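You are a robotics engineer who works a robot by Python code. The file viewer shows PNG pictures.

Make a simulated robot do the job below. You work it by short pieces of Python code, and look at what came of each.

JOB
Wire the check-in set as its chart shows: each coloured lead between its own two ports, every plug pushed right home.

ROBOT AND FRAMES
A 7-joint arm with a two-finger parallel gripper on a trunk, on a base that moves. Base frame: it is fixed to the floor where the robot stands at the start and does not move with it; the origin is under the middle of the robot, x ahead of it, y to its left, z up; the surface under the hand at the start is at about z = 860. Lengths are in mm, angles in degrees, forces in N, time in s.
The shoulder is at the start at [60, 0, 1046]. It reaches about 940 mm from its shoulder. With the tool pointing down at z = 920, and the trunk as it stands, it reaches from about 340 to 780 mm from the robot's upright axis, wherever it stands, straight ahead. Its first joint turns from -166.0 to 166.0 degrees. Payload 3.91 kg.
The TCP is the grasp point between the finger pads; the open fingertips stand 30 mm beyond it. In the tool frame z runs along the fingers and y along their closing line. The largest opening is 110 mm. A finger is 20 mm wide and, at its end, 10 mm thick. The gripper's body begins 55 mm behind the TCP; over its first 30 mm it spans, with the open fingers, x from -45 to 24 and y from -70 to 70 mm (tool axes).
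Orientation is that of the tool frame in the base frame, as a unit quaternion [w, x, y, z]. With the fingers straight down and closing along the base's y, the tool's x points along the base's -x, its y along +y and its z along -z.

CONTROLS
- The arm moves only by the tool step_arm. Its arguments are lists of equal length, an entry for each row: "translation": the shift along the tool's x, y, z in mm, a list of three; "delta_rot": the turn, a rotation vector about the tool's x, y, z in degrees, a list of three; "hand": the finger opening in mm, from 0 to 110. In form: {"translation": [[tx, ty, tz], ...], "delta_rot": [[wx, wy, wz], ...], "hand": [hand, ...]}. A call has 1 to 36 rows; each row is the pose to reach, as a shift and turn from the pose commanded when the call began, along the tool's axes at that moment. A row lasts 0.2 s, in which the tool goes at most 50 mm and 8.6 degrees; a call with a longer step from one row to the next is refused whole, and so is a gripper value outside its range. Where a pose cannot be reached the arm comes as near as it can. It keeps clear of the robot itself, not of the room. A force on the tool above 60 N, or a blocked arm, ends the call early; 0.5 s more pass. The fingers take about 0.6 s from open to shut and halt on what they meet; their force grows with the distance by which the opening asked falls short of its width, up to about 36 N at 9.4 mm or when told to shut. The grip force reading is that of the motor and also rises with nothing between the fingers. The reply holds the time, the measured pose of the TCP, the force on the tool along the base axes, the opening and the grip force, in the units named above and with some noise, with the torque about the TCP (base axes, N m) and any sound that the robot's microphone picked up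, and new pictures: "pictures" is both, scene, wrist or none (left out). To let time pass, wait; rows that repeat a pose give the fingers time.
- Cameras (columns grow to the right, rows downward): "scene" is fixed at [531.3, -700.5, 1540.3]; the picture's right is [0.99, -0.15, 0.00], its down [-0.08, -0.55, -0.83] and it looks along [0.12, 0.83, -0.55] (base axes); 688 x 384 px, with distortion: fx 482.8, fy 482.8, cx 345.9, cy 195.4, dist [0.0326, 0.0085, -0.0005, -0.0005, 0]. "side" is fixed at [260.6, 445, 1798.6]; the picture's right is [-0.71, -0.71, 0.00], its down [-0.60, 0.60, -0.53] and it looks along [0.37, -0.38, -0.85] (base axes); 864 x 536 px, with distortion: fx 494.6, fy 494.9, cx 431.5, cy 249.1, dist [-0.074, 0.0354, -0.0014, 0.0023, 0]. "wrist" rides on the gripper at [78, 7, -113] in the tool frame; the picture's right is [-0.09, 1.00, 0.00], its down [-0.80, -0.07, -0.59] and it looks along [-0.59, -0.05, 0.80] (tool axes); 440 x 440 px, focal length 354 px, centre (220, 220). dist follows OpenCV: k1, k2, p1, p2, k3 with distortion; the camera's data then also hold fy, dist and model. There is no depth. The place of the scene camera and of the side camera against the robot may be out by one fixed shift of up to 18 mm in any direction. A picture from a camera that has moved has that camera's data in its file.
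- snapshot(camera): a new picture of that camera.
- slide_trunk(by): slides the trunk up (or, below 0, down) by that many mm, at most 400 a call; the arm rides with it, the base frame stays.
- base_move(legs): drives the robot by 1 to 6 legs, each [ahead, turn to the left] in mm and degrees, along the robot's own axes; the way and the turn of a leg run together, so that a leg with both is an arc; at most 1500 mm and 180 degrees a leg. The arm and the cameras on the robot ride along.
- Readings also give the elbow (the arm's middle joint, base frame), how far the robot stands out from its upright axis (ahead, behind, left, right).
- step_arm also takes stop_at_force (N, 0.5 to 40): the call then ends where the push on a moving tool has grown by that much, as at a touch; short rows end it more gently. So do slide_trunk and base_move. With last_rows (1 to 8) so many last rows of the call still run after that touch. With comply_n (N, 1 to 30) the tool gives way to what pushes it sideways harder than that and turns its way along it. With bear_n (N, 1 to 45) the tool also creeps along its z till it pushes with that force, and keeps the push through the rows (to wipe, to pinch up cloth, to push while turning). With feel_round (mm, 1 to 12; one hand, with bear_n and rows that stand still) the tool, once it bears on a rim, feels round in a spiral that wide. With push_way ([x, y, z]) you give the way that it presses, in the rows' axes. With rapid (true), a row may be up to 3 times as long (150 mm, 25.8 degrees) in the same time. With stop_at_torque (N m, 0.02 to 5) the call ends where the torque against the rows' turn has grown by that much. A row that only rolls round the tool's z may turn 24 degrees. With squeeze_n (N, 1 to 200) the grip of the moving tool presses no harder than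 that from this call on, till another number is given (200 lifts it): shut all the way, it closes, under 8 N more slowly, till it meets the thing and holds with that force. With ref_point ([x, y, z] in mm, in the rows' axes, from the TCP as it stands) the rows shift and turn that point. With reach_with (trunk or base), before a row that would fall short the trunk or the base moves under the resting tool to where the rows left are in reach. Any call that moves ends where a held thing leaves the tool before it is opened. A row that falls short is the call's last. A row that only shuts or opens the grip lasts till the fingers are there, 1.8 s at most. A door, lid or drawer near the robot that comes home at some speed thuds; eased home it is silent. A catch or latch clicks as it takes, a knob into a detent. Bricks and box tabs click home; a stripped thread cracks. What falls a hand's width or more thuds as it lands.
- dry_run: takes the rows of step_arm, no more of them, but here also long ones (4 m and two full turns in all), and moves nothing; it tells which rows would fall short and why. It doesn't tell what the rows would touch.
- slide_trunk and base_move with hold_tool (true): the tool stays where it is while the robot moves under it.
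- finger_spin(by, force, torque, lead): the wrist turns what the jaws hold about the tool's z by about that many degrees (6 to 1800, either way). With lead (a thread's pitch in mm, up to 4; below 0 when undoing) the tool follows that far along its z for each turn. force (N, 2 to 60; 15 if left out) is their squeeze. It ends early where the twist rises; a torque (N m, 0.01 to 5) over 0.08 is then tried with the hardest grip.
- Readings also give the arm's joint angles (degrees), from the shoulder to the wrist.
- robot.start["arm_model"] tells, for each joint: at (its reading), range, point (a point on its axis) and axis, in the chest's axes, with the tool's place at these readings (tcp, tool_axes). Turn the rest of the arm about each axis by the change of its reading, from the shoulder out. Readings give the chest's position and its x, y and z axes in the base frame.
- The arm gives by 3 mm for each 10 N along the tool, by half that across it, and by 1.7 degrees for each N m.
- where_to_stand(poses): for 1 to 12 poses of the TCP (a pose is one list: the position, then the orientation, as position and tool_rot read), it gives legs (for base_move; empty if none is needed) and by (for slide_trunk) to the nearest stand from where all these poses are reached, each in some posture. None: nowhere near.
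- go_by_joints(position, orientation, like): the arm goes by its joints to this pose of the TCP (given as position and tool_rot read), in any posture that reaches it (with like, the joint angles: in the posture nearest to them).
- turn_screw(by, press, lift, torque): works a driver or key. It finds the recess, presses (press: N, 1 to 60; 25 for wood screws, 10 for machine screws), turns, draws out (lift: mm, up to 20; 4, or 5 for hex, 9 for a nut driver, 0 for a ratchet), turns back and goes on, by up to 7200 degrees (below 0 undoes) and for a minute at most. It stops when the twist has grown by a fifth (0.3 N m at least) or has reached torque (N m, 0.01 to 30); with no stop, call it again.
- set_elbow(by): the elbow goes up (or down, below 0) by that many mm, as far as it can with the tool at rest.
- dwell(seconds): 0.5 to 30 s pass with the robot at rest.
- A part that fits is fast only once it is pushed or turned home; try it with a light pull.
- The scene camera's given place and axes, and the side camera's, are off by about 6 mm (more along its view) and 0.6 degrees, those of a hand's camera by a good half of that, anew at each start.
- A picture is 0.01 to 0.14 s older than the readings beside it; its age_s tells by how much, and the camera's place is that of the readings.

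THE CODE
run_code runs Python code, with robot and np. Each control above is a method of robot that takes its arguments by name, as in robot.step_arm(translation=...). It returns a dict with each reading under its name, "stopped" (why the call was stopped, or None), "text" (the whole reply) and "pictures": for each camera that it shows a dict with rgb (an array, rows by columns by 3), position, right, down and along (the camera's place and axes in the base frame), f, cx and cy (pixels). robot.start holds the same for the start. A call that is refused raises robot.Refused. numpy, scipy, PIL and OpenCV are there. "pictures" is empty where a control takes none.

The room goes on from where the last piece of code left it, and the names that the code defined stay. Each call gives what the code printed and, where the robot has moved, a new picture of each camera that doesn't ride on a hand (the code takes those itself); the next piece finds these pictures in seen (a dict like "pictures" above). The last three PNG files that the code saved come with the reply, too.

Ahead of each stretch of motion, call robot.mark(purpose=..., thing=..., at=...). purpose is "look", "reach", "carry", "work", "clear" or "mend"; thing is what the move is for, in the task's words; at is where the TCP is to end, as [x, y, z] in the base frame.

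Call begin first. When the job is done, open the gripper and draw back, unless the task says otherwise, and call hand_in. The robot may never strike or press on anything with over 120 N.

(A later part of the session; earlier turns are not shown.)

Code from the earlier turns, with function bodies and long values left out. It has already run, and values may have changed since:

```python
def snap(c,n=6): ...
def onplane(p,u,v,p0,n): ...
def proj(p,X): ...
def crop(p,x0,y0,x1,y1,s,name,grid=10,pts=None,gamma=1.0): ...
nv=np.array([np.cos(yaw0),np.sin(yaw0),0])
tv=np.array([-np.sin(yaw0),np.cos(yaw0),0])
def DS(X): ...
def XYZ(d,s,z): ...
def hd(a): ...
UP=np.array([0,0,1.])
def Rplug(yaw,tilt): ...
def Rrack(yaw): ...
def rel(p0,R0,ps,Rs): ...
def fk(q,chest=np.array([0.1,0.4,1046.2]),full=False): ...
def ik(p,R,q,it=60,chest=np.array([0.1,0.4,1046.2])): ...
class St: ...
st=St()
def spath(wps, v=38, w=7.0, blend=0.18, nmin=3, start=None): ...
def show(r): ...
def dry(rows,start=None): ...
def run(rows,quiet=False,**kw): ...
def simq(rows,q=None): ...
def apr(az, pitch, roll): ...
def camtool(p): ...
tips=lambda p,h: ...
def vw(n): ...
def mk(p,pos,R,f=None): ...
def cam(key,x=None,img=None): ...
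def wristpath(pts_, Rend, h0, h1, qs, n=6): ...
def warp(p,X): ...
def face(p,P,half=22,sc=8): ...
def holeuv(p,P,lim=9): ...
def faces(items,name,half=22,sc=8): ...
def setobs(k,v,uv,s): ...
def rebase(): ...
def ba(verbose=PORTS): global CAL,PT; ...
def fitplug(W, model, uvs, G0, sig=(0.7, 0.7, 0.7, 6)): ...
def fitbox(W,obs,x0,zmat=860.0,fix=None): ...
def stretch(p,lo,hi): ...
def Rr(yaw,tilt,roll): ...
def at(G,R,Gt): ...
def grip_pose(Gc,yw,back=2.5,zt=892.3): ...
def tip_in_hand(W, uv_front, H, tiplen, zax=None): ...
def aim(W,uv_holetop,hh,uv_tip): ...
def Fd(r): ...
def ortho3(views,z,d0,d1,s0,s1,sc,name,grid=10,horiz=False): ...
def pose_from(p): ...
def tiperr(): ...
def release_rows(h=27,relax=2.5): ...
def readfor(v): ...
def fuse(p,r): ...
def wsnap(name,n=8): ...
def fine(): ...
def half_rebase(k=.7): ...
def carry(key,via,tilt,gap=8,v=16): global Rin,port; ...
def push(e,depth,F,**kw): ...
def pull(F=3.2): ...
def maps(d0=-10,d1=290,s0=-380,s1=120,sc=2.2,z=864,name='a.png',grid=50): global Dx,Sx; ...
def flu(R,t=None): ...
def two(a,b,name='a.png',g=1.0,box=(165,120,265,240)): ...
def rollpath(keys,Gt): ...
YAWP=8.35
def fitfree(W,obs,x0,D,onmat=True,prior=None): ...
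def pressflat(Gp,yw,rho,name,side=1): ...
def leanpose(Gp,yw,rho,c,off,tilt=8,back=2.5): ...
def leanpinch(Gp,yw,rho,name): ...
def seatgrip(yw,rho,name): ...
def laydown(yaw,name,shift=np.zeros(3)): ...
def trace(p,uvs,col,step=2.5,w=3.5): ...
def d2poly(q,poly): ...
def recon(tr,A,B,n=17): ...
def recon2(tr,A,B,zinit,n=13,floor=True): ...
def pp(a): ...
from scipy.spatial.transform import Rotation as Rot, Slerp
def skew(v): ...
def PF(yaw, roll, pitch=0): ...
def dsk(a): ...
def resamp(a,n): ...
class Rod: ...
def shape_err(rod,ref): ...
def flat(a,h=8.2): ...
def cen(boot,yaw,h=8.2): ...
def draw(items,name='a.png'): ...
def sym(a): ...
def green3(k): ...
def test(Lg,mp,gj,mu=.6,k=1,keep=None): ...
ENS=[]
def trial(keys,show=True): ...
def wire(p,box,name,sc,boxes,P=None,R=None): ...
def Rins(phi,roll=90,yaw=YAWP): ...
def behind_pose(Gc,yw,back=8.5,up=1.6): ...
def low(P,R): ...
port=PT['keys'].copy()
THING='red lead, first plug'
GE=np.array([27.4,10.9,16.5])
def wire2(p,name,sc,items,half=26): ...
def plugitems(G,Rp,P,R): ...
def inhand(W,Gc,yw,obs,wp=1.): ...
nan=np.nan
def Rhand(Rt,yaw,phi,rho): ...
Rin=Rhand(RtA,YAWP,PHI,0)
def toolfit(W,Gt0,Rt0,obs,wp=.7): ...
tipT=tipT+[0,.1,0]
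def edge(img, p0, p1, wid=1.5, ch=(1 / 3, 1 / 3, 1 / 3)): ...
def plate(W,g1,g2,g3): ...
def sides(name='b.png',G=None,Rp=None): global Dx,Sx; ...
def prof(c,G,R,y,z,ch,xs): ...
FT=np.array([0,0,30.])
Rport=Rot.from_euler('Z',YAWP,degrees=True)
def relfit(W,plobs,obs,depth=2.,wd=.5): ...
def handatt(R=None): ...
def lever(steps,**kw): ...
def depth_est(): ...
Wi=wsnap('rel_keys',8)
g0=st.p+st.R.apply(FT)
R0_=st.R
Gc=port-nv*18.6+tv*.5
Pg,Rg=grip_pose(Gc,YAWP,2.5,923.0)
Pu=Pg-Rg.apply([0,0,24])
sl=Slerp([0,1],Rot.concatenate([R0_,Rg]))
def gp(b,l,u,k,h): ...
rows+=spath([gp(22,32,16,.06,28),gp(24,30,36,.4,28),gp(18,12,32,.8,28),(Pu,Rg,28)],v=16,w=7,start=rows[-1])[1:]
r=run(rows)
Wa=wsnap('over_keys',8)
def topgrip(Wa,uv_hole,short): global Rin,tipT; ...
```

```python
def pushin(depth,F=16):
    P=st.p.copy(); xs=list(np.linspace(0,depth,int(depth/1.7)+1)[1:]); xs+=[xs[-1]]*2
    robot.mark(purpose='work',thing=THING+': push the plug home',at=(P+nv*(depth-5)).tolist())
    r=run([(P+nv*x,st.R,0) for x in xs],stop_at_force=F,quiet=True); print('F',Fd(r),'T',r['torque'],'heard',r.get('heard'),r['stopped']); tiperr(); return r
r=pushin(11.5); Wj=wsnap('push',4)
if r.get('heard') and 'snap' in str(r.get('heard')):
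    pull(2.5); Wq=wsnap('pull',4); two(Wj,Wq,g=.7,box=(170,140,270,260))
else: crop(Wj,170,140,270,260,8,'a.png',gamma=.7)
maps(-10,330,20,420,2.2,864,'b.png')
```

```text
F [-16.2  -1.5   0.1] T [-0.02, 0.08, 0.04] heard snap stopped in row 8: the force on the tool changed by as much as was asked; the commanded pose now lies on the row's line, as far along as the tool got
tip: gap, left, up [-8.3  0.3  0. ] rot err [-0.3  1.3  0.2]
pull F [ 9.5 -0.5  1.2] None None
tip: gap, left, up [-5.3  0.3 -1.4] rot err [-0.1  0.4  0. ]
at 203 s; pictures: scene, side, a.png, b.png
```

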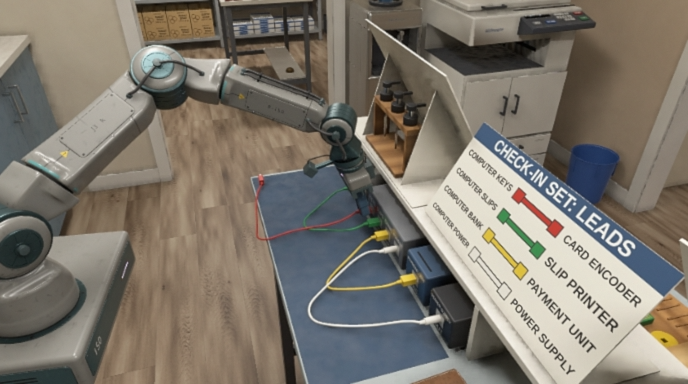

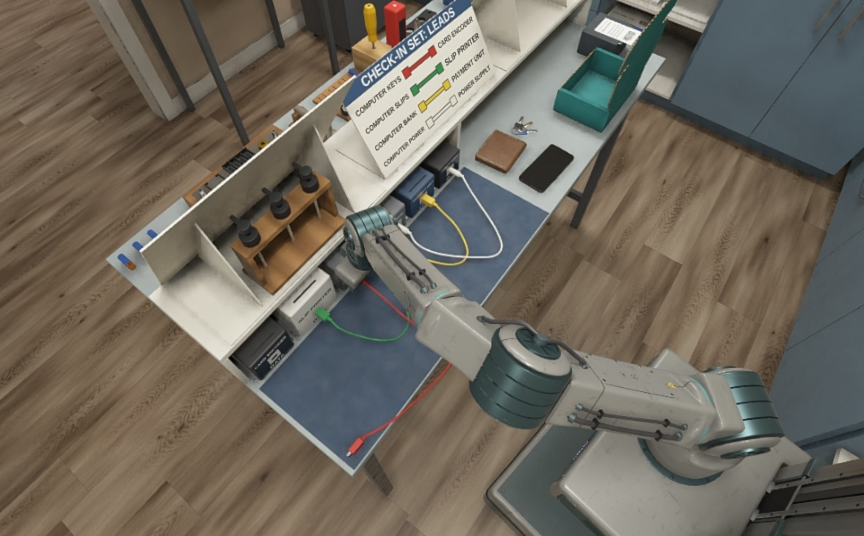

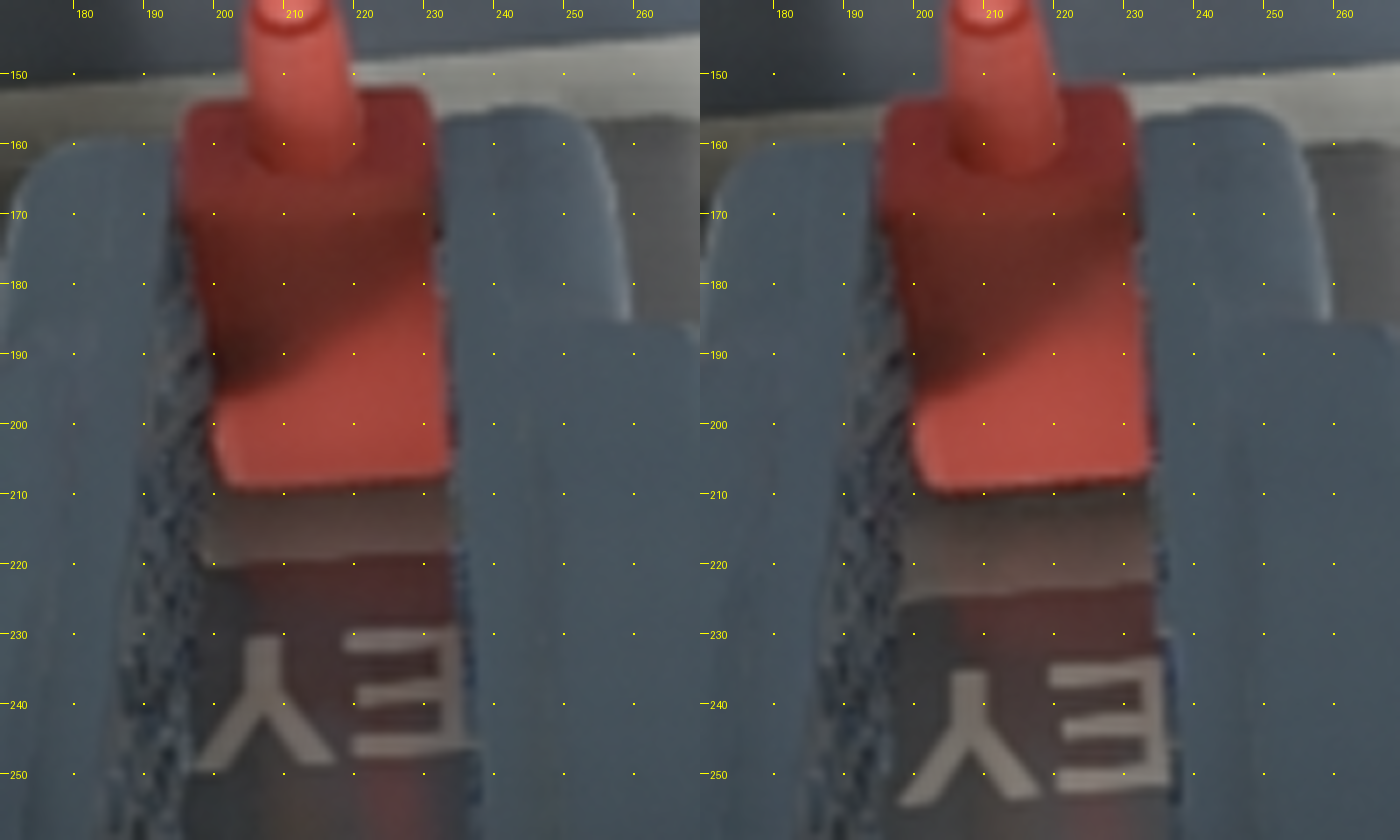

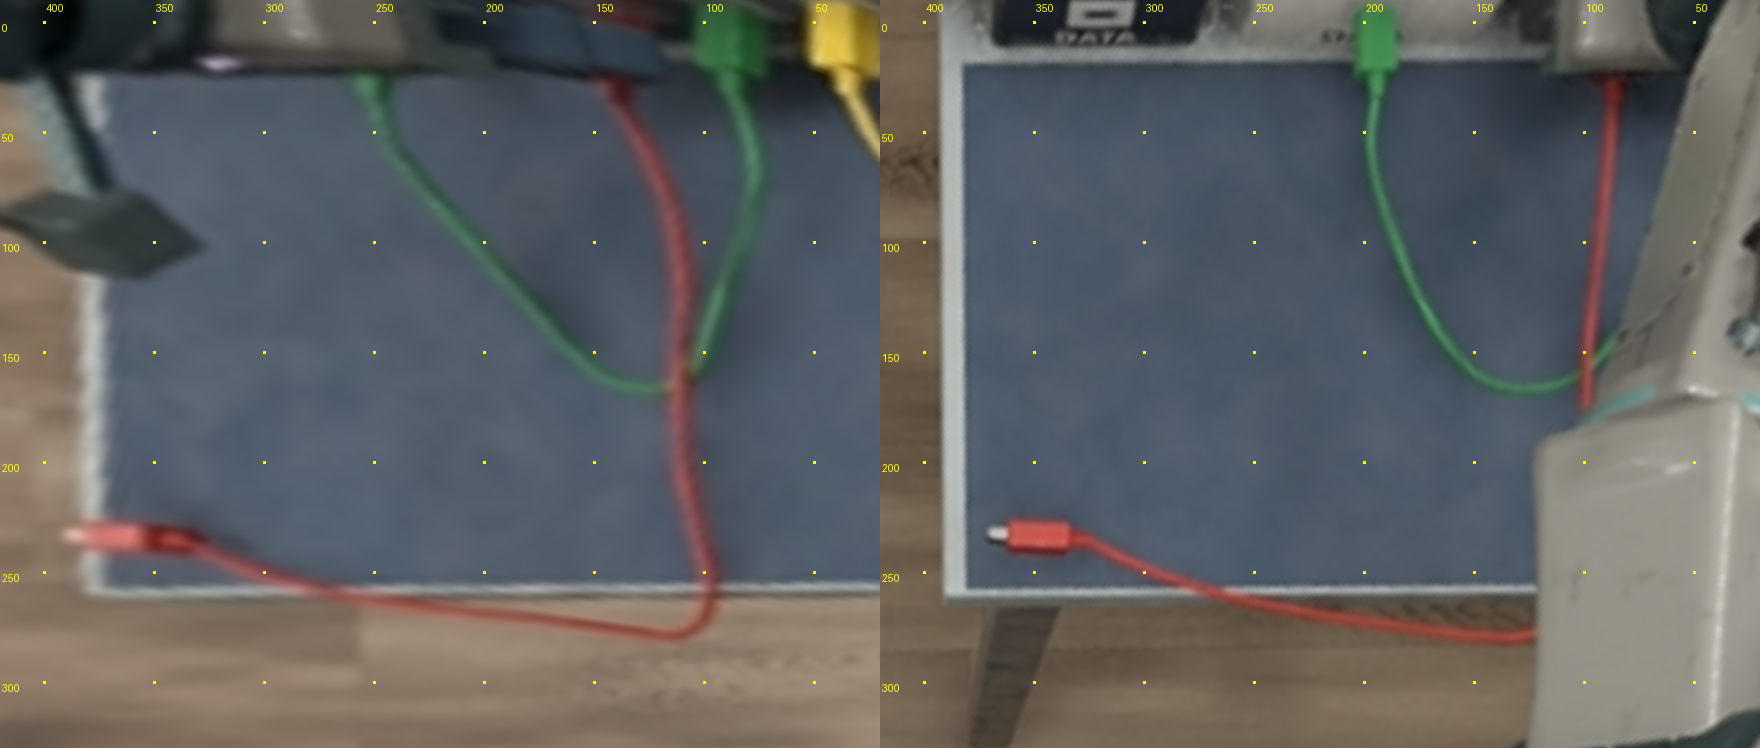

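```python
r=pushin(11.,30); Wj=wsnap('push',4); crop(Wj,170,140,270,260,8,'a.png',gamma=.7); print(r['text'][-300:])
```

```text
F [-9.2 -0.3  3.1] T [-0.02, 0.13, 0.01] heard None None
tip: gap, left, up [-8.5  0.6 -0.5] rot err [-0.3  1.5  0.1]
5]
joints allow a turn about the tool's z of: [200.0, -210.0]
trunk travel left (down, up): [-491.0, 119.0]
robot x, y, heading: [-3.1, 0.6, -0.2]
stands out: [728.0, 250.0, 315.0, 258.0]
chest position: [-1.3, -0.6, 1045.8]
chest axes: [[1.0, 0.0003, 0.001], [-0.0003, 1.0, 0.0], [-0.001, 0.0, 1.0]]
at 205 s; pictures: scene, side, a.png
```

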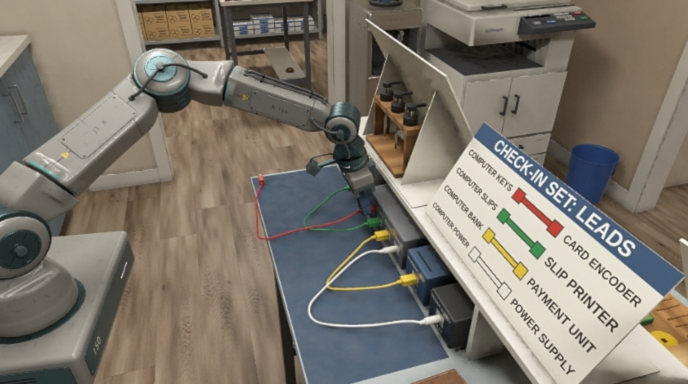

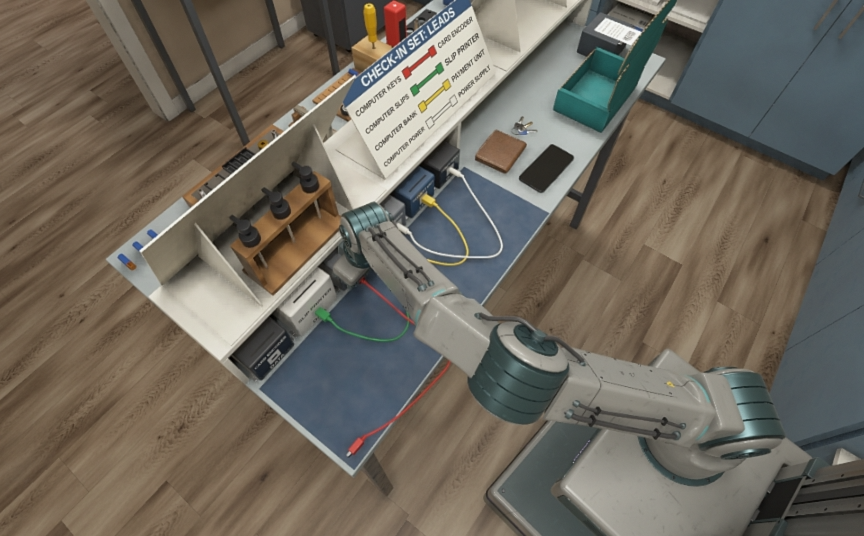

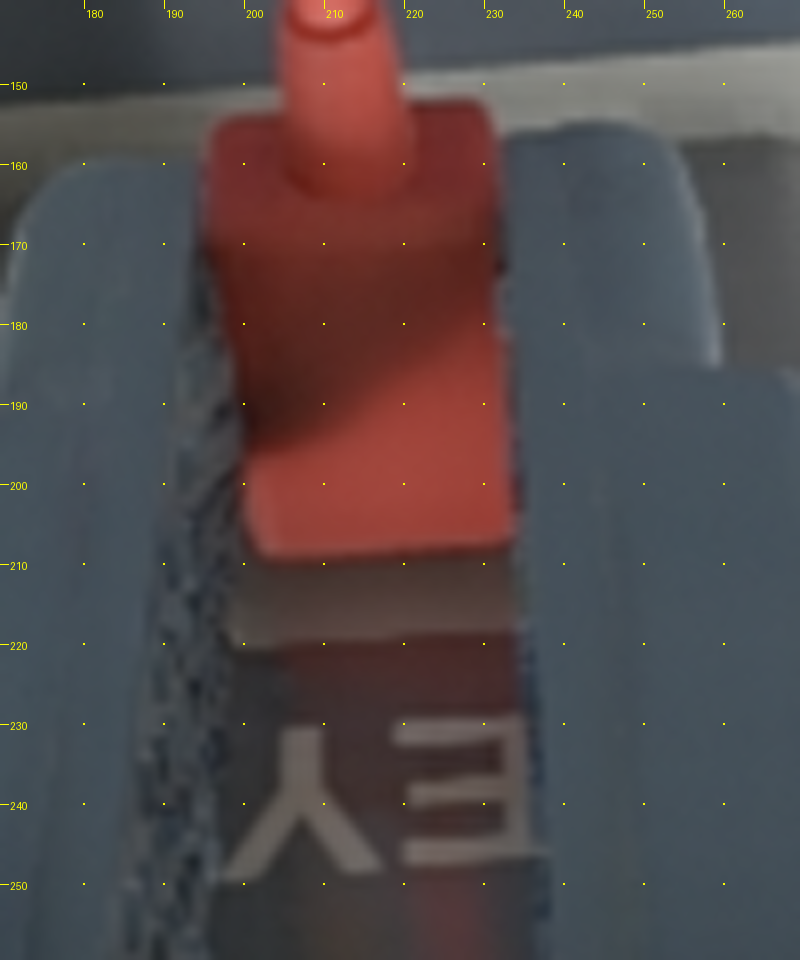

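```python
Dx=cam('D',img=snap('side',12)); Sx=cam('S',img=snap('scene',12))
GB=XYZ(233.5,349,868.2); RB=Rot.from_euler('ZYX',[98,0,90],degrees=True)
rows,w0=release_rows(27,-3.2)
robot.mark(purpose='clear',thing=THING,at=w0[0].tolist())
r=run(rows,quiet=True); print(Fd(r),r.get('heard')); Wj2=wsnap('rel',5)
THING='red lead, second plug'
Rpre=Rplug(98,47); Ppre=at(GB-hd(98)*26+UP*22,Rpre,FT)
rows=spath([w0,(at(XYZ(150,235,935),Rplug(60,30),FT),Rplug(60,30),26),(Ppre,Rpre,24)],v=30,w=7)
print(len(rows),dry(rows)); print(simq(rows)[::3].round())
robot.mark(purpose='reach',thing=THING+', from behind by its broad faces',at=behind_pose(GB,98,10)[0].tolist())
r=run(rows)
Wa=wsnap('r2pre',8); crop(Wa,165,90,275,210,8,'a.png',gamma=.7,pts=proj(cam(Wa),[GB+RB.apply([a,8.25,b]) for a in(-13.7,13.7) for b in(-5.45,5.45)])); crop(Wj2,170,140,270,260,8,'b.png',gamma=.7)
```

```text
[-0.   0.  -0.1] None
17 every row is in reach
[[ -38.   50.  -35.   77.   32.   49.  -11.    0.]
 [ -23.   38.   -4.   88.    8.   36.   -8.    0.]
 [ -19.   33.    5.   99.   14.   27.  -30.    0.]
 [ -17.   30.   11.  106.   32.   23.  -63.    0.]
 [ -18.   33.   10.  109.   62.   29. -107.    0.]
 [ -25.   37.    3.  109.   74.   43. -131.    0.]]
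t 210.3 pos [471.7 372.9 909. ] DS [231.3 303.6 909. ] F [0.1, -0.3, 0.1] T [0.02, -0.01, 0.01] grip 23.7 0.0 stop None q [-46.0, 40.7, -24.2, 108.8, 86.3, 58.2, -136.3]
   + joints allow a turn about the tool's z of : [300.0, -30.0]
   dev [ 1.8  2.8 -1.7] [ 0.1 -0.   0.2]
at 210 s; pictures: scene, side, a.png, b.png
```

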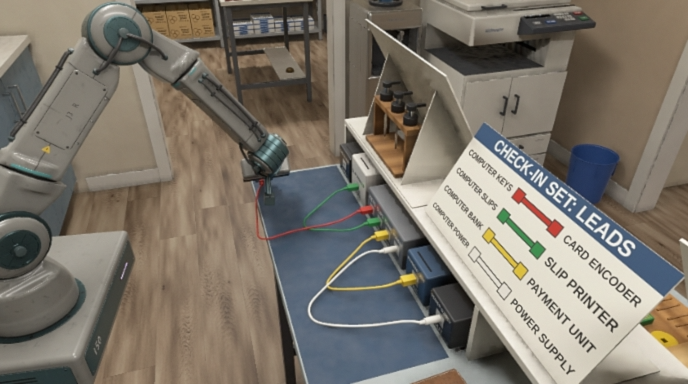

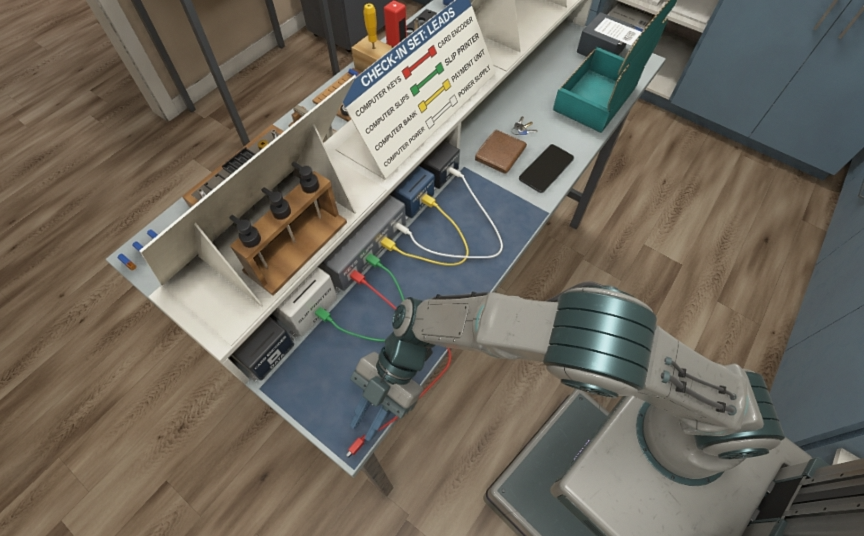

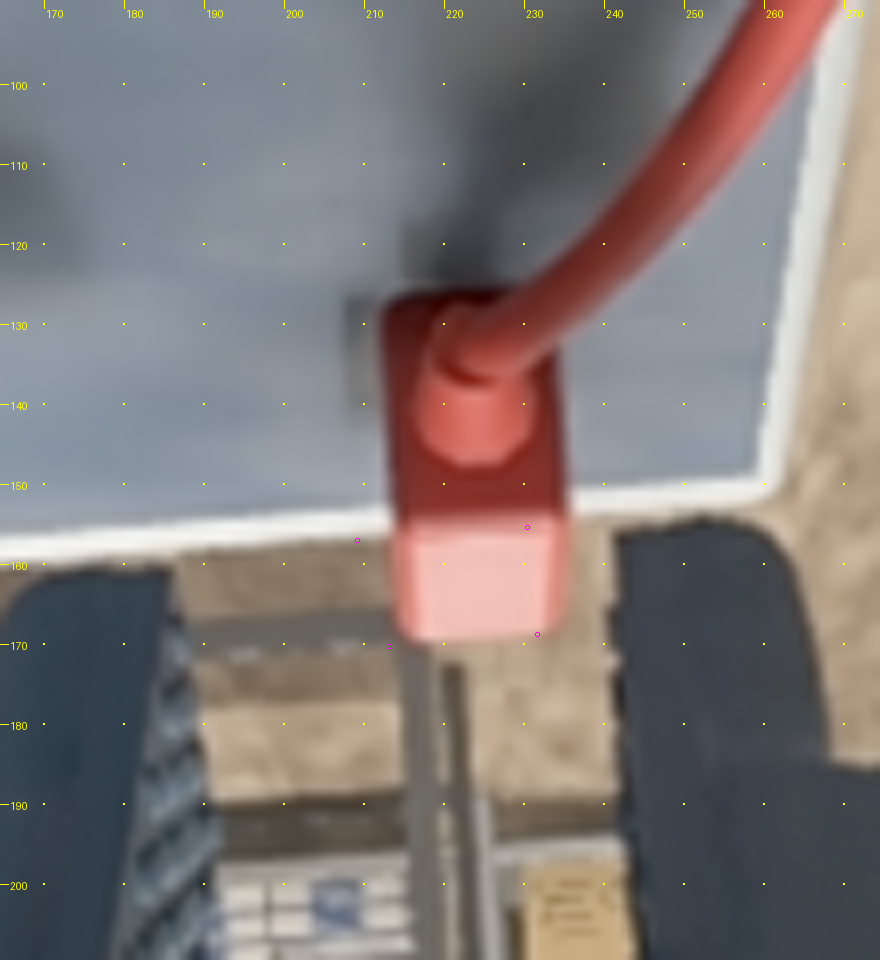

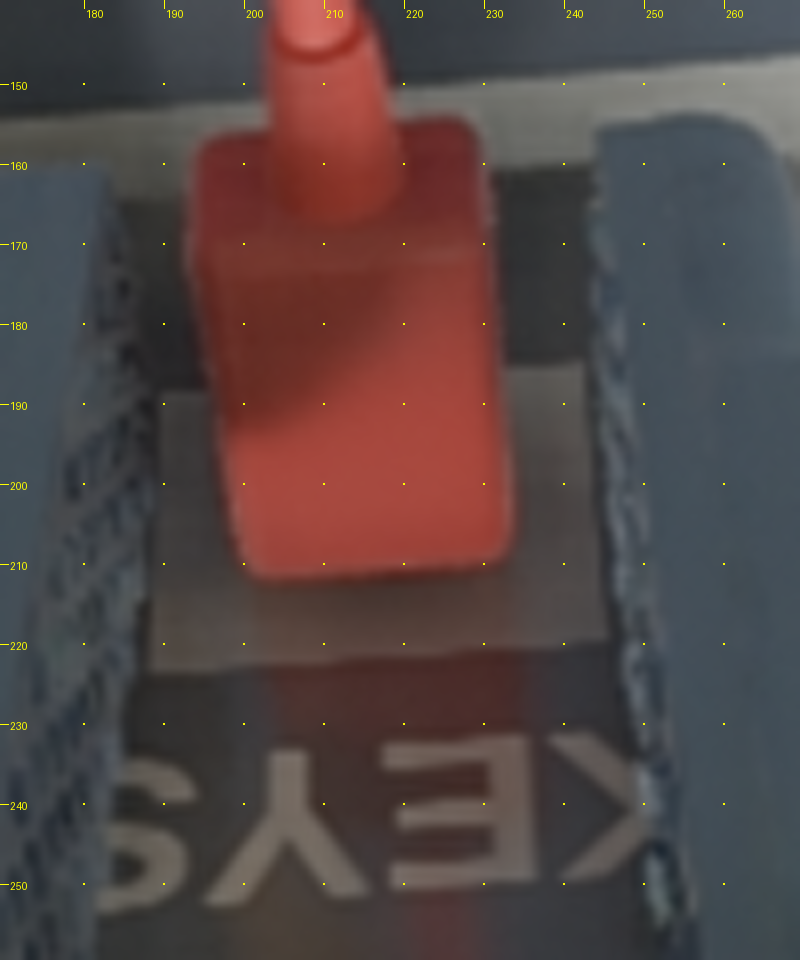

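```python
x=fitbox(Wa,[((-1,-1,1),(213.3,156)),((-1,1,1),(236.2,154)),((1,-1,1),(214.8,170.4)),((1,1,1),(235.2,168.9)),((-1,-1,-1),(211.7,126.3)),((-1,1,-1),(233.2,124.6))],[*GB[:2],98,*GE,0,0],fix=GE)
Dx=cam('D',img=snap('side',16)); xs=np.arange(-20,21,2.); print(xs); print(prof(Dx,GB,RB,8.25,4,(1,-1,0),xs).round())
GBf=XYZ(DS([x[0],x[1],0])[0],0.5*349+0.5*DS([x[0],x[1],0])[1],868.2); yb=x[2]
half_rebase(.85)
Pg,Rg=behind_pose(GBf,yb,back=9.5,up=1.9)
rows=spath([(at(GBf-hd(yb)*15+UP*9,Rplug(yb,54),FT),Rplug(yb,54),22),(Pg,Rg,21)],v=9,w=5)
r=run(rows,stop_at_force=4)
Wb=wsnap('r2behind',8); print(low(st.mp,st.mR),Rot.from_euler('Z',-yb,degrees=True).apply(st.mp+st.mR.apply(FT)-GBf)); crop(Wb,165,100,275,220,8,'a.png',gamma=.7)
Dx=cam('D',img=snap('side',16)); wire2(Dx,'b.png',15,plugitems(GBf,Rot.from_euler('ZYX',[yb,0,90],degrees=True),st.mp,st.mR));
```

```text
DS [235.5 349.4] yaw 95.80523706563396 LWH [27.4 11.2 16.3] pitch,roll [-1.  -0.4] res [ 0.6  0.2 -0.6  0.5  0.8  0.  -0.7  0.1  0.  -0.4 -0.1 -0.4 -0.3 -0.1 -0.   0.8 -0.5]
[-20. -18. -16. -14. -12. -10.  -8.  -6.  -4.  -2.   0.   2.   4.   6.   8.  10.  12.  14.  16.  18.  20.]
[-9. -8. -0. 17. 35. 44. 47. 51. 54. 56. 57. 58. 60. 62. 64. 63. 49. 22. -0. -8. -9.]
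t 212.0 pos [467.  381.9 887. ] DS [234.7 313.2 887. ] F [-0.7, -0.3, -0.5] T [0.0, -0.03, 0.01] grip 21.0 0.2 stop None q [-41.5, 45.0, -18.9, 111.3, 98.7, 63.0, -147.8]
   + joints allow a turn about the tool's z of : [320.0, -20.0]
   dev [ 2.3 -1.1  0.6] [-0.1  0.1  0. ]
{'body': array([182.9, 252.3,  36.2]), 'knob': array([209.7, 281.8, 100. ]), 'cam': array([234.7, 155.3,   8.8]), 'tips': array([217.9, 332.6,   1.6])} [-10.4  -2.2   1.8]
at 212 s; pictures: scene, side, a.png, b.png
```

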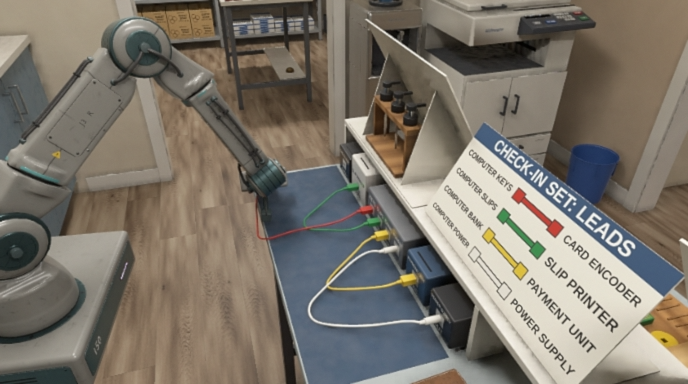

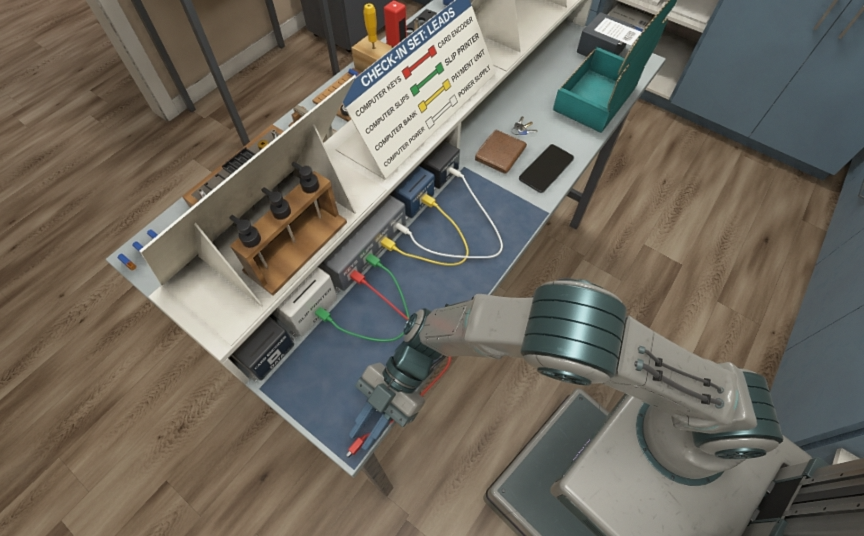

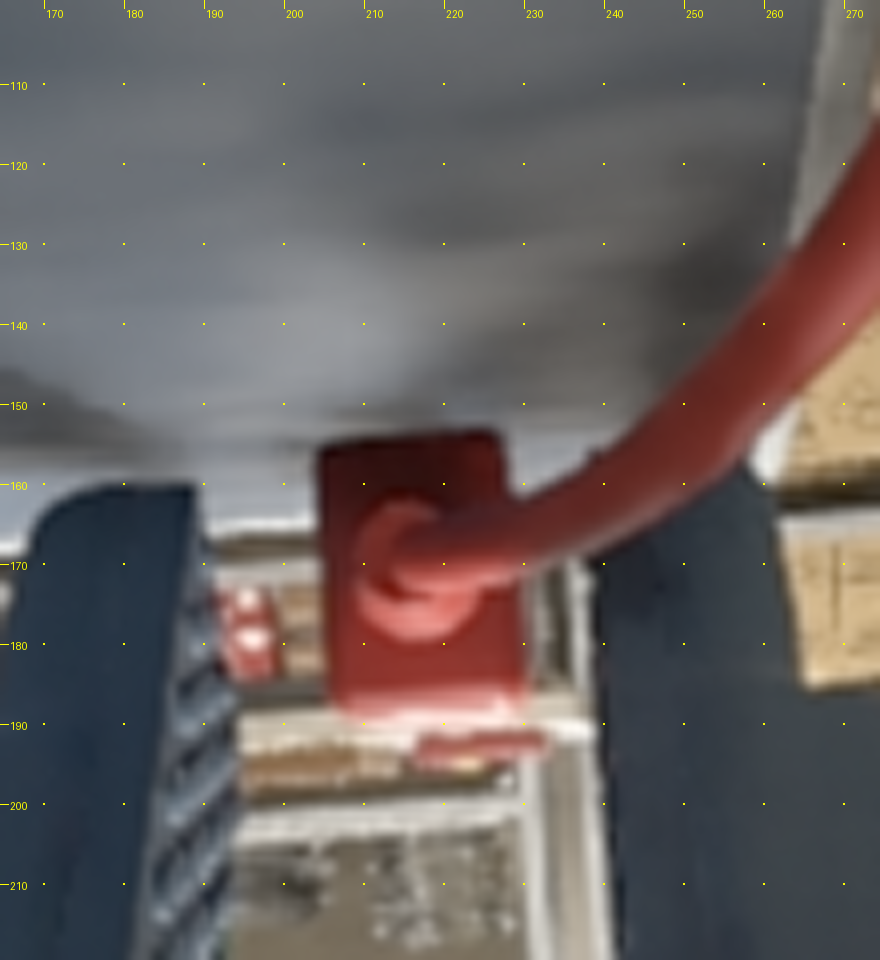

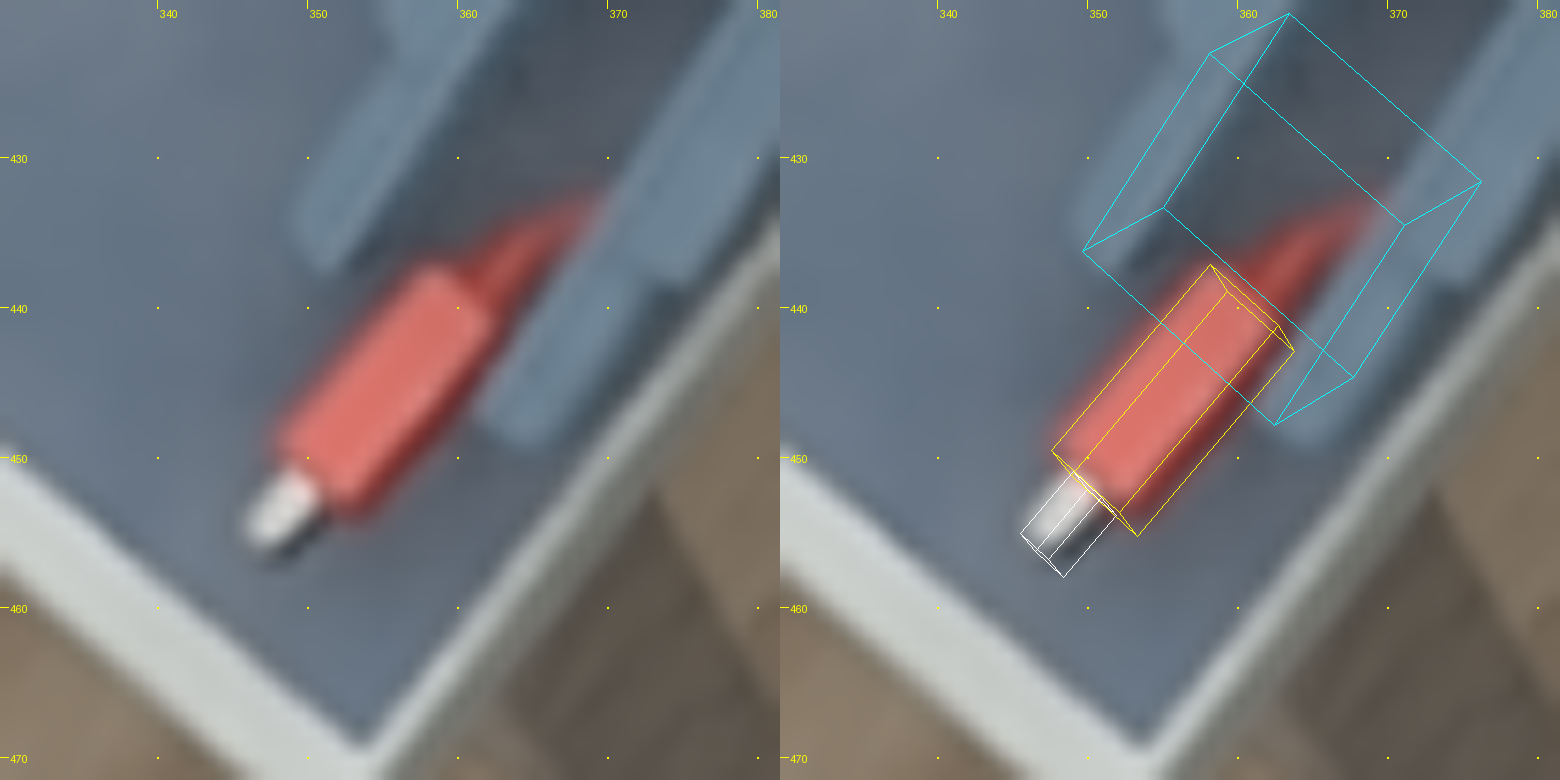

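```python
P=st.p+hd(yb)*.6+hd(yb+90)*1.2-UP*.5
r=run([(P,st.R,21),(P,st.R,0)],squeeze_n=9)
Wh=wsnap('r2hold',12); crop(Wh,190,145,245,205,15,'a.png',gamma=.9,grid=5); print(Rot.from_euler('Z',-yb,degrees=True).apply(st.mp+st.mR.apply(FT)-GBf))
Dx=cam('D',img=snap('side',16)); wire2(Dx,'b.png',15,plugitems(GBf,Rot.from_euler('ZYX',[yb,0,90],degrees=True),st.mp,st.mR));
```

```text
t 213.1 pos [464.8 383.4 885.4] DS [236.7 315.  885.4] F [-1.0, -0.2, 1.1] T [0.02, -0.02, -0.02] grip 11.4 12.4 stop None q [-42.6, 45.1, -19.9, 111.4, 99.2, 63.6, -147.7]
   + joints allow a turn about the tool's z of : [320.0, -20.0]
   dev [ 1.3 -0.1 -0.5] [-0.1  0.1  0. ]
[-9.  -0.3  1.5]
at 213 s; pictures: scene, side, a.png, b.png
```

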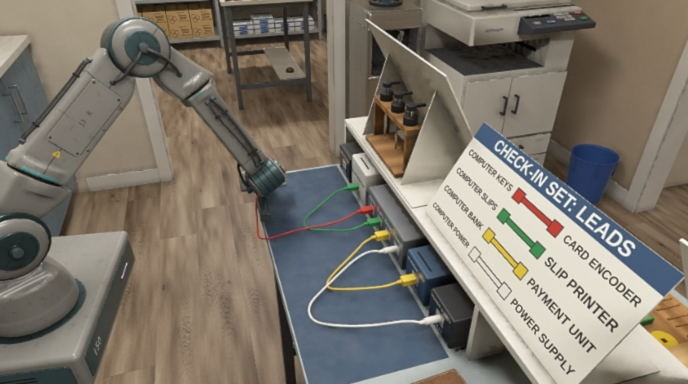

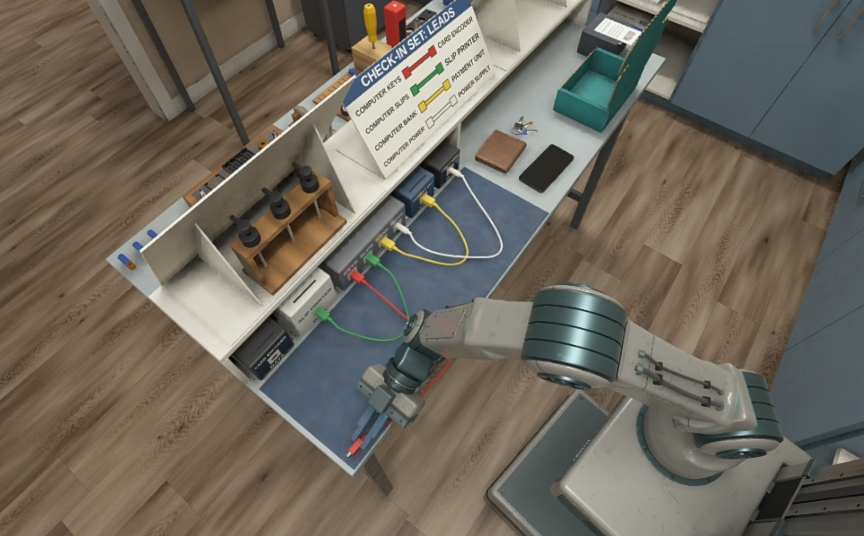

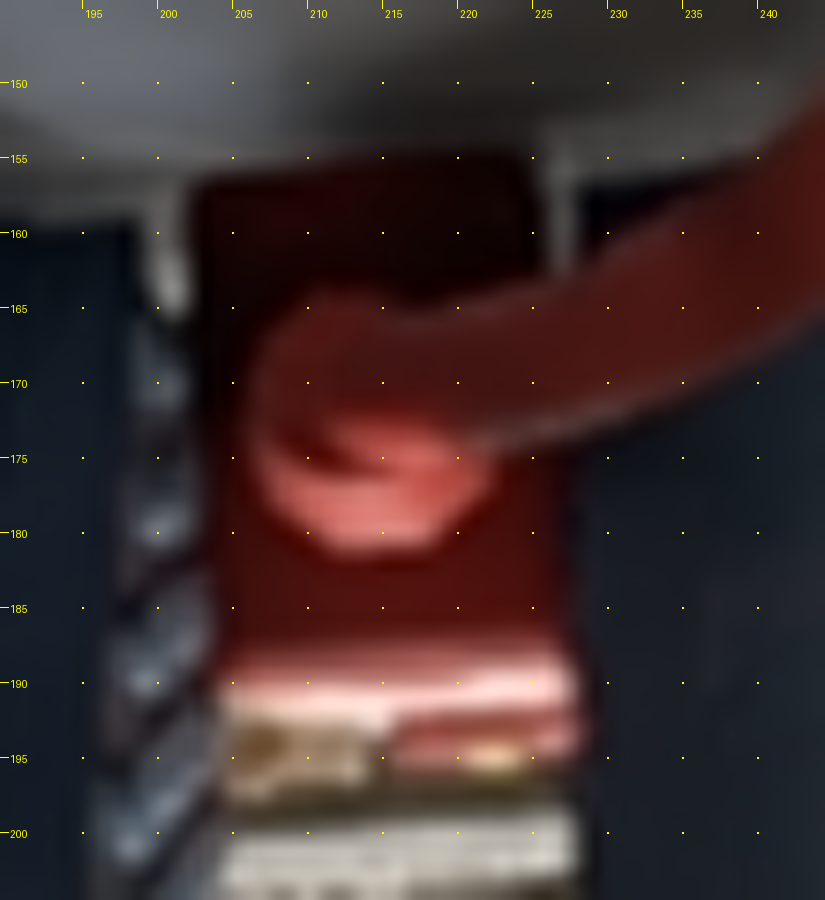

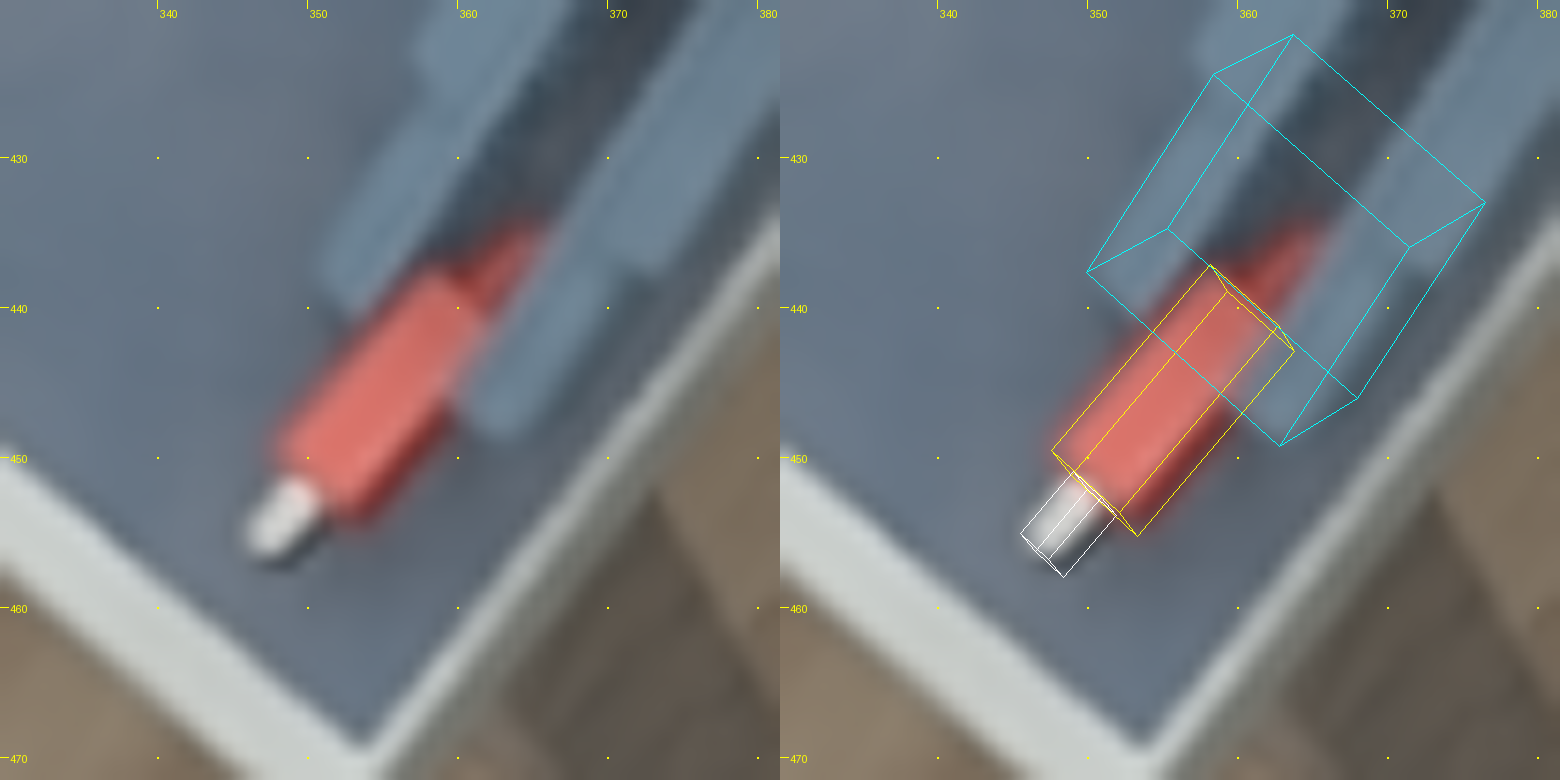

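```python
obsB=[((-13.2,0,-8.25),(213.5,155.0)),((13.2,0,8.25),(nan,192.2)),((-23.5,0,0),(212.5,170.2)),((-13.2,-5.55,0),(202.7,nan)),((-13.2,5.55,7),(227.7,nan))]
GtA,RtA,tipT=inhand(Wh,GBf+hd(yb)*.3,yb,obsB,1.5)
port=PT['enc'].copy(); port[2]=895.65
Rin=Rhand(RtA,YAWP,11.8,2); Ppre=at(port-nv*5+UP*.9,Rin,tipT)
keys=[(226,352,888,92,5,86),(160,362,912,60,10,62),(80,336,912,22,12,22)]
rows=spath([(at(XYZ(d,s,z),Rhand(RtA,y,ph,ro),GtA),Rhand(RtA,y,ph,ro),0) for d,s,z,y,ph,ro in keys]+[(Ppre,Rin,0)],v=16,w=6.5)
rb=ENS[2].copy().go('A',(72,130,30,20,90),(60,100,36,8,0),(24,97,35.7,8.35,0)).settle(100)
for p,R,h in rows:
    G=DS(p+R.apply(GtA))-[0,0,860]; rb.move({'B':(dsk(G),(Rport.inv()*R*RtA).as_matrix())}); N=resamp(dsk(rb.nodes()),80); cm=DS(p+R.apply([84,7,-120]))-[0,0,860]
    print(*low(p,R).values(),np.linalg.norm(N-cm,axis=1).min().round())
print(dsk(rb.nodes()).T); print(len(rows),dry(rows)); print(simq(rows)[::2].round())
```

```text
x [-0.46, 0.6, 0.14, -0.37] res [-0.3 -0.1 -0.7  0.5  0.6  0.1 -0.3  0.1 -0.6]
Gt [-4.29, -0.21, 38.3] tip [-16.79, -0.15, 57.24] axis 56.56746146583993 tip uv [[218.6 177.5]]
[293.6 260.1  41. ] [265.  288.3 104.6] [264.5 158.9  16. ] [251.1 336.2   5.4] 32.0
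[292.4 264.1  51. ] [264.7 294.2 114.2] [263.8 184.2  30.2] [246.7 337.4  13.5] 43.0
[290.3 271.7  60.5] [263.7 303.4 123.4] [265.7 189.1  45.2] [238.4 340.   21.6] 56.0
[287.3 281.1  63.1] [261.8 313.3 126.3] [268.7 196.3  52.5] [227.9 343.3  24.8] 64.0
[283.6 290.9  64.8] [259.3 323.5 128.1] [271.6 204.4  58.4] [217.2 346.5  27.8] 69.0
[279.3 300.8  66. ] [256.  334.  129.4] [274.1 213.5  63.6] [206.5 349.3  31.1] 75.0
[274.4 310.9  66.7] [252.  344.7 130.2] [276.3 223.4  67.9] [195.9 351.8  34.6] 80.0
[268.6 320.9  67.1] [247.2 355.4 130.4] [277.8 234.   71.4] [185.3 354.   38.2] 86.0
[261.5 328.7  65.7] [240.8 365.1 128.2] [277.4 243.1  74.1] [174.6 354.   39.7] 90.0
[253.  333.6  62.3] [232.7 373.3 122.9] [274.9 250.   76.1] [163.6 351.4  38.7] 94.0
[244.1 338.   58.3] [223.7 380.9 116.7] [271.9 257.3  77.3] [152.8 348.3  37.7] 97.0
[234.7 342.2  54. ] [214.  388.1 110. ] [268.5 265.   77.6] [142.2 345.2  37. ] 100.0
[224.9 346.1  49.5] [203.7 394.8 102.8] [264.7 273.2  77.2] [131.8 342.   36.6] 102.0
[214.8 349.6  44.8] [192.6 400.9  95.2] [260.3 281.7  75.9] [121.6 338.8  36.5] 104.0
[204.3 352.7  39.9] [180.9 406.3  87.3] [255.4 290.4  73.8] [111.8 335.6  36.7] 106.0
[193.3 355.4  34.7] [168.5 410.9  79.1] [249.7 299.1  70.9] [102.1 332.4  37.1] 107.0
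[181.1 356.   28.7] [154.4 413.8  68.9] [241.6 306.2  67.7] [ 91.4 328.5  35.9] 107.0
[167.9 354.7  21.8] [138.9 414.8  56.7] [231.1 311.8  64.4] [ 79.6 323.9  33.1] 108.0
[130.5 394.7  14.5] [123.1 414.9  44.2] [220.1 317.5  60.4] [ 58.  336.8  30.3] 107.0
[120.3 392.6   7.5] [112.5 414.4  35.9] [212.7 321.3  57.4] [ 49.8 333.6  27.7] 107.0
[115.2 391.4   4. ] [107.2 414.1  31.7] [208.9 323.2  55.7] [ 45.7 332.   26.4] 107.0
[[ 47.   72.1  98.1 123.4 148.4 173.5 199.1 223.6 235.5 221.  198.5 176.5 155.1 133.7 111.3  87.1  61.2]
 [ 97.  103.7 114.6 127.4 140.5 153.  165.4 178.4 197.7 218.  235.2 252.8 270.4 287.5 303.  315.3 322.1]
 [ 35.7  24.5  21.2  22.8  26.6  30.9  32.6  28.6  13.3   2.2   2.2   6.1  12.3  19.7  27.9  36.5  45.9]]
21 every row is in reach
[[ -35.   42.  -10.  112.   96.   56. -148.    0.]
 [ -32.   37.   -3.  113.   97.   42. -148.    0.]
 [ -35.   34.   -1.  116.  115.   29. -161.    0.]
 [ -51.   34.  -14.  116.  140.   25. -172.    0.]
 [ -73.   40.  -36.  114.  155.   22. -172.    0.]
 [ -85.   49.  -49.  110.  163.   13. -172.    0.]
 [ -91.   59.  -58.  103.  164.    3. -167.    0.]
 [ -92.   67.  -61.   95.  154.  -10. -153.    0.]
 [ -79.   62.  -39.   86.  116.  -37. -131.    0.]
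 [ -60.   63.  -11.   73.   98.  -64. -137.    0.]
 [ -55.   67.   -3.   66.   93.  -73. -143.    0.]]
at 213 s; pictures: scene, side
```

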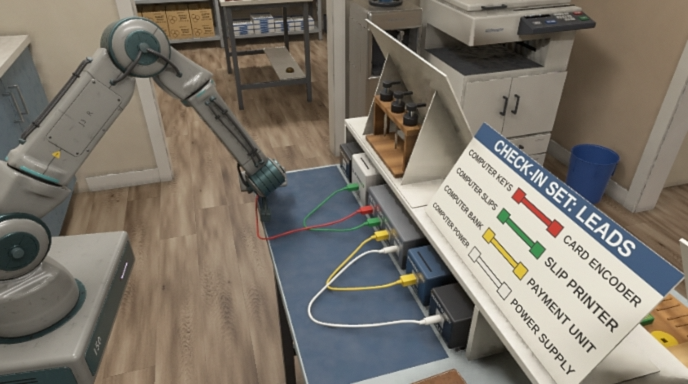

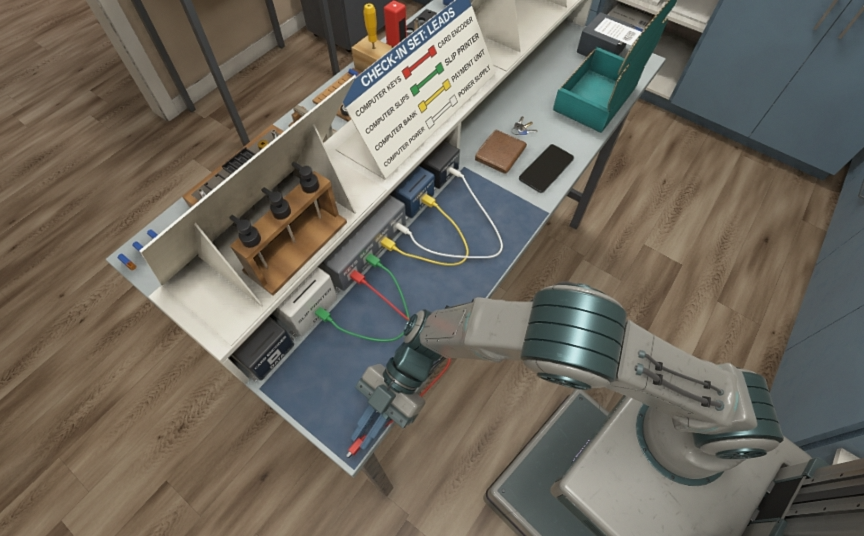

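```python
def mk_rows(keys): return spath([(at(XYZ(d,s,z),Rhand(RtA,y,ph,ro),GtA),Rhand(RtA,y,ph,ro),0) for d,s,z,y,ph,ro in keys]+[(Ppre,Rin,0)],v=16,w=6.5)
for ph in (14,20,26):
  for ro in (70,82):
    keys=[(226,352,888,90,ph*.4,88),(160,358,912,52,ph,ro),(85,336,912,20,ph*.8+3,ro*.5)]
    rows=mk_rows(keys); q=simq(rows); print(ph,ro,len(rows),'J5',q[::3,4].round(),'J6',q[::3,5].round(),'J7',q[::3,6].round(),'J3',q[:,2].min().round(),q[:,2].max().round(),np.abs(np.diff(q[:,:7],axis=0)).sum().round())
```

```text
14 70 21 J5 [ 96. 103. 138. 164. 153. 108.  95.] J6 [ 55.  33.  16.   5. -11. -47. -69.] J7 [-147. -146. -165. -172. -152. -127. -138.] J3 -50.0 -1.0 657.0
14 82 23 J5 [ 96. 101. 121. 149. 147. 109.  98.  92.] J6 [ 55.  35.  17.   4.  -8. -39. -61. -73.] J7 [-147. -142. -144. -157. -146. -121. -130. -141.] J3 -41.0 -1.0 585.0
20 70 21 J5 [ 96.  96. 112. 120. 106. 102.  95.] J6 [ 55.  31.   9.  -7. -35. -55. -70.] J7 [-147. -138. -141. -136. -127. -131. -140.] J3 -18.0 -1.0 414.0
20 82 22 J5 [ 96.  94.  93.  45.   6. -49. -79. -88.] J6 [55. 32. 12.  9. 16. 37. 63. 74.] J7 [-147. -135. -116.  -51.   -3.   40.   43.   37.] J3 -48.0 -0.0 778.0
26 70 21 J5 [ 95.  88.  71.  25. -19. -65. -83.] J6 [55. 31. 11. 13. 23. 50. 69.] J7 [-147. -131. -100.  -38.   10.   39.   39.] J3 -41.0 -1.0 728.0
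26 82 23 J5 [ 95.  87.  71.  30. -12. -56. -76. -87.] J6 [55. 33. 17. 16. 21. 42. 61. 72.] J7 [-147. -130.  -97.  -39.    6.   39.   42.   38.] J3 -31.0 -1.0 686.0
at 213 s; pictures: none, as the robot has not moved
```

```python
half_rebase(.6); Ppre=at(port-nv*6+UP*1.3,Rin,tipT)
rows=mk_rows([(226,352,888,90,8,88),(160,358,912,52,20,72),(85,336,912,20,19,36)])
print(dry(rows))
robot.mark(purpose='carry',thing=THING+', to the CARD ENCODER port',at=Ppre.tolist())
r=run(rows); tiperr()
Wi=wsnap('ins_enc',12); cW=cam(Wi)
crop(Wi,185,145,245,210,14,'a.png',pts=proj(cW,[port,Wi['tp']+Wi['tR'].apply(tipT)]),gamma=.7,grid=5); crop(Wi,0,0,440,300,2.5,'c.png',grid=20); sides(); print(low(st.mp,st.mR))
```

```text
every row is in reach
t 217.7 pos [620.8 428.3 908.7] DS [ 75.9 337.7 908.7] F [0.7, -1.0, 0.5] T [-0.01, -0.03, 0.02] grip 11.4 12.6 stop None q [-86.0, 105.3, -97.8, 67.4, 32.9, 46.8, -16.7]
   + joints allow a turn about the tool's z of : [130.0, -200.0]
   dev [-2.3 -2.1 -0.2] [-0.1 -0.2 -0.1]
tip: gap, left, up [ 8.1 -1.6  0.6] rot err [-0.1 -0.2 -0. ]
{'body': array([118.2, 389.8,   3.2]), 'knob': array([110.2, 412.5,  31. ]), 'cam': array([212. , 321.8,  54.9]), 'tips': array([ 48.7, 330.4,  26. ])}
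at 218 s; pictures: scene, side, a.png, c.png, b.png
```

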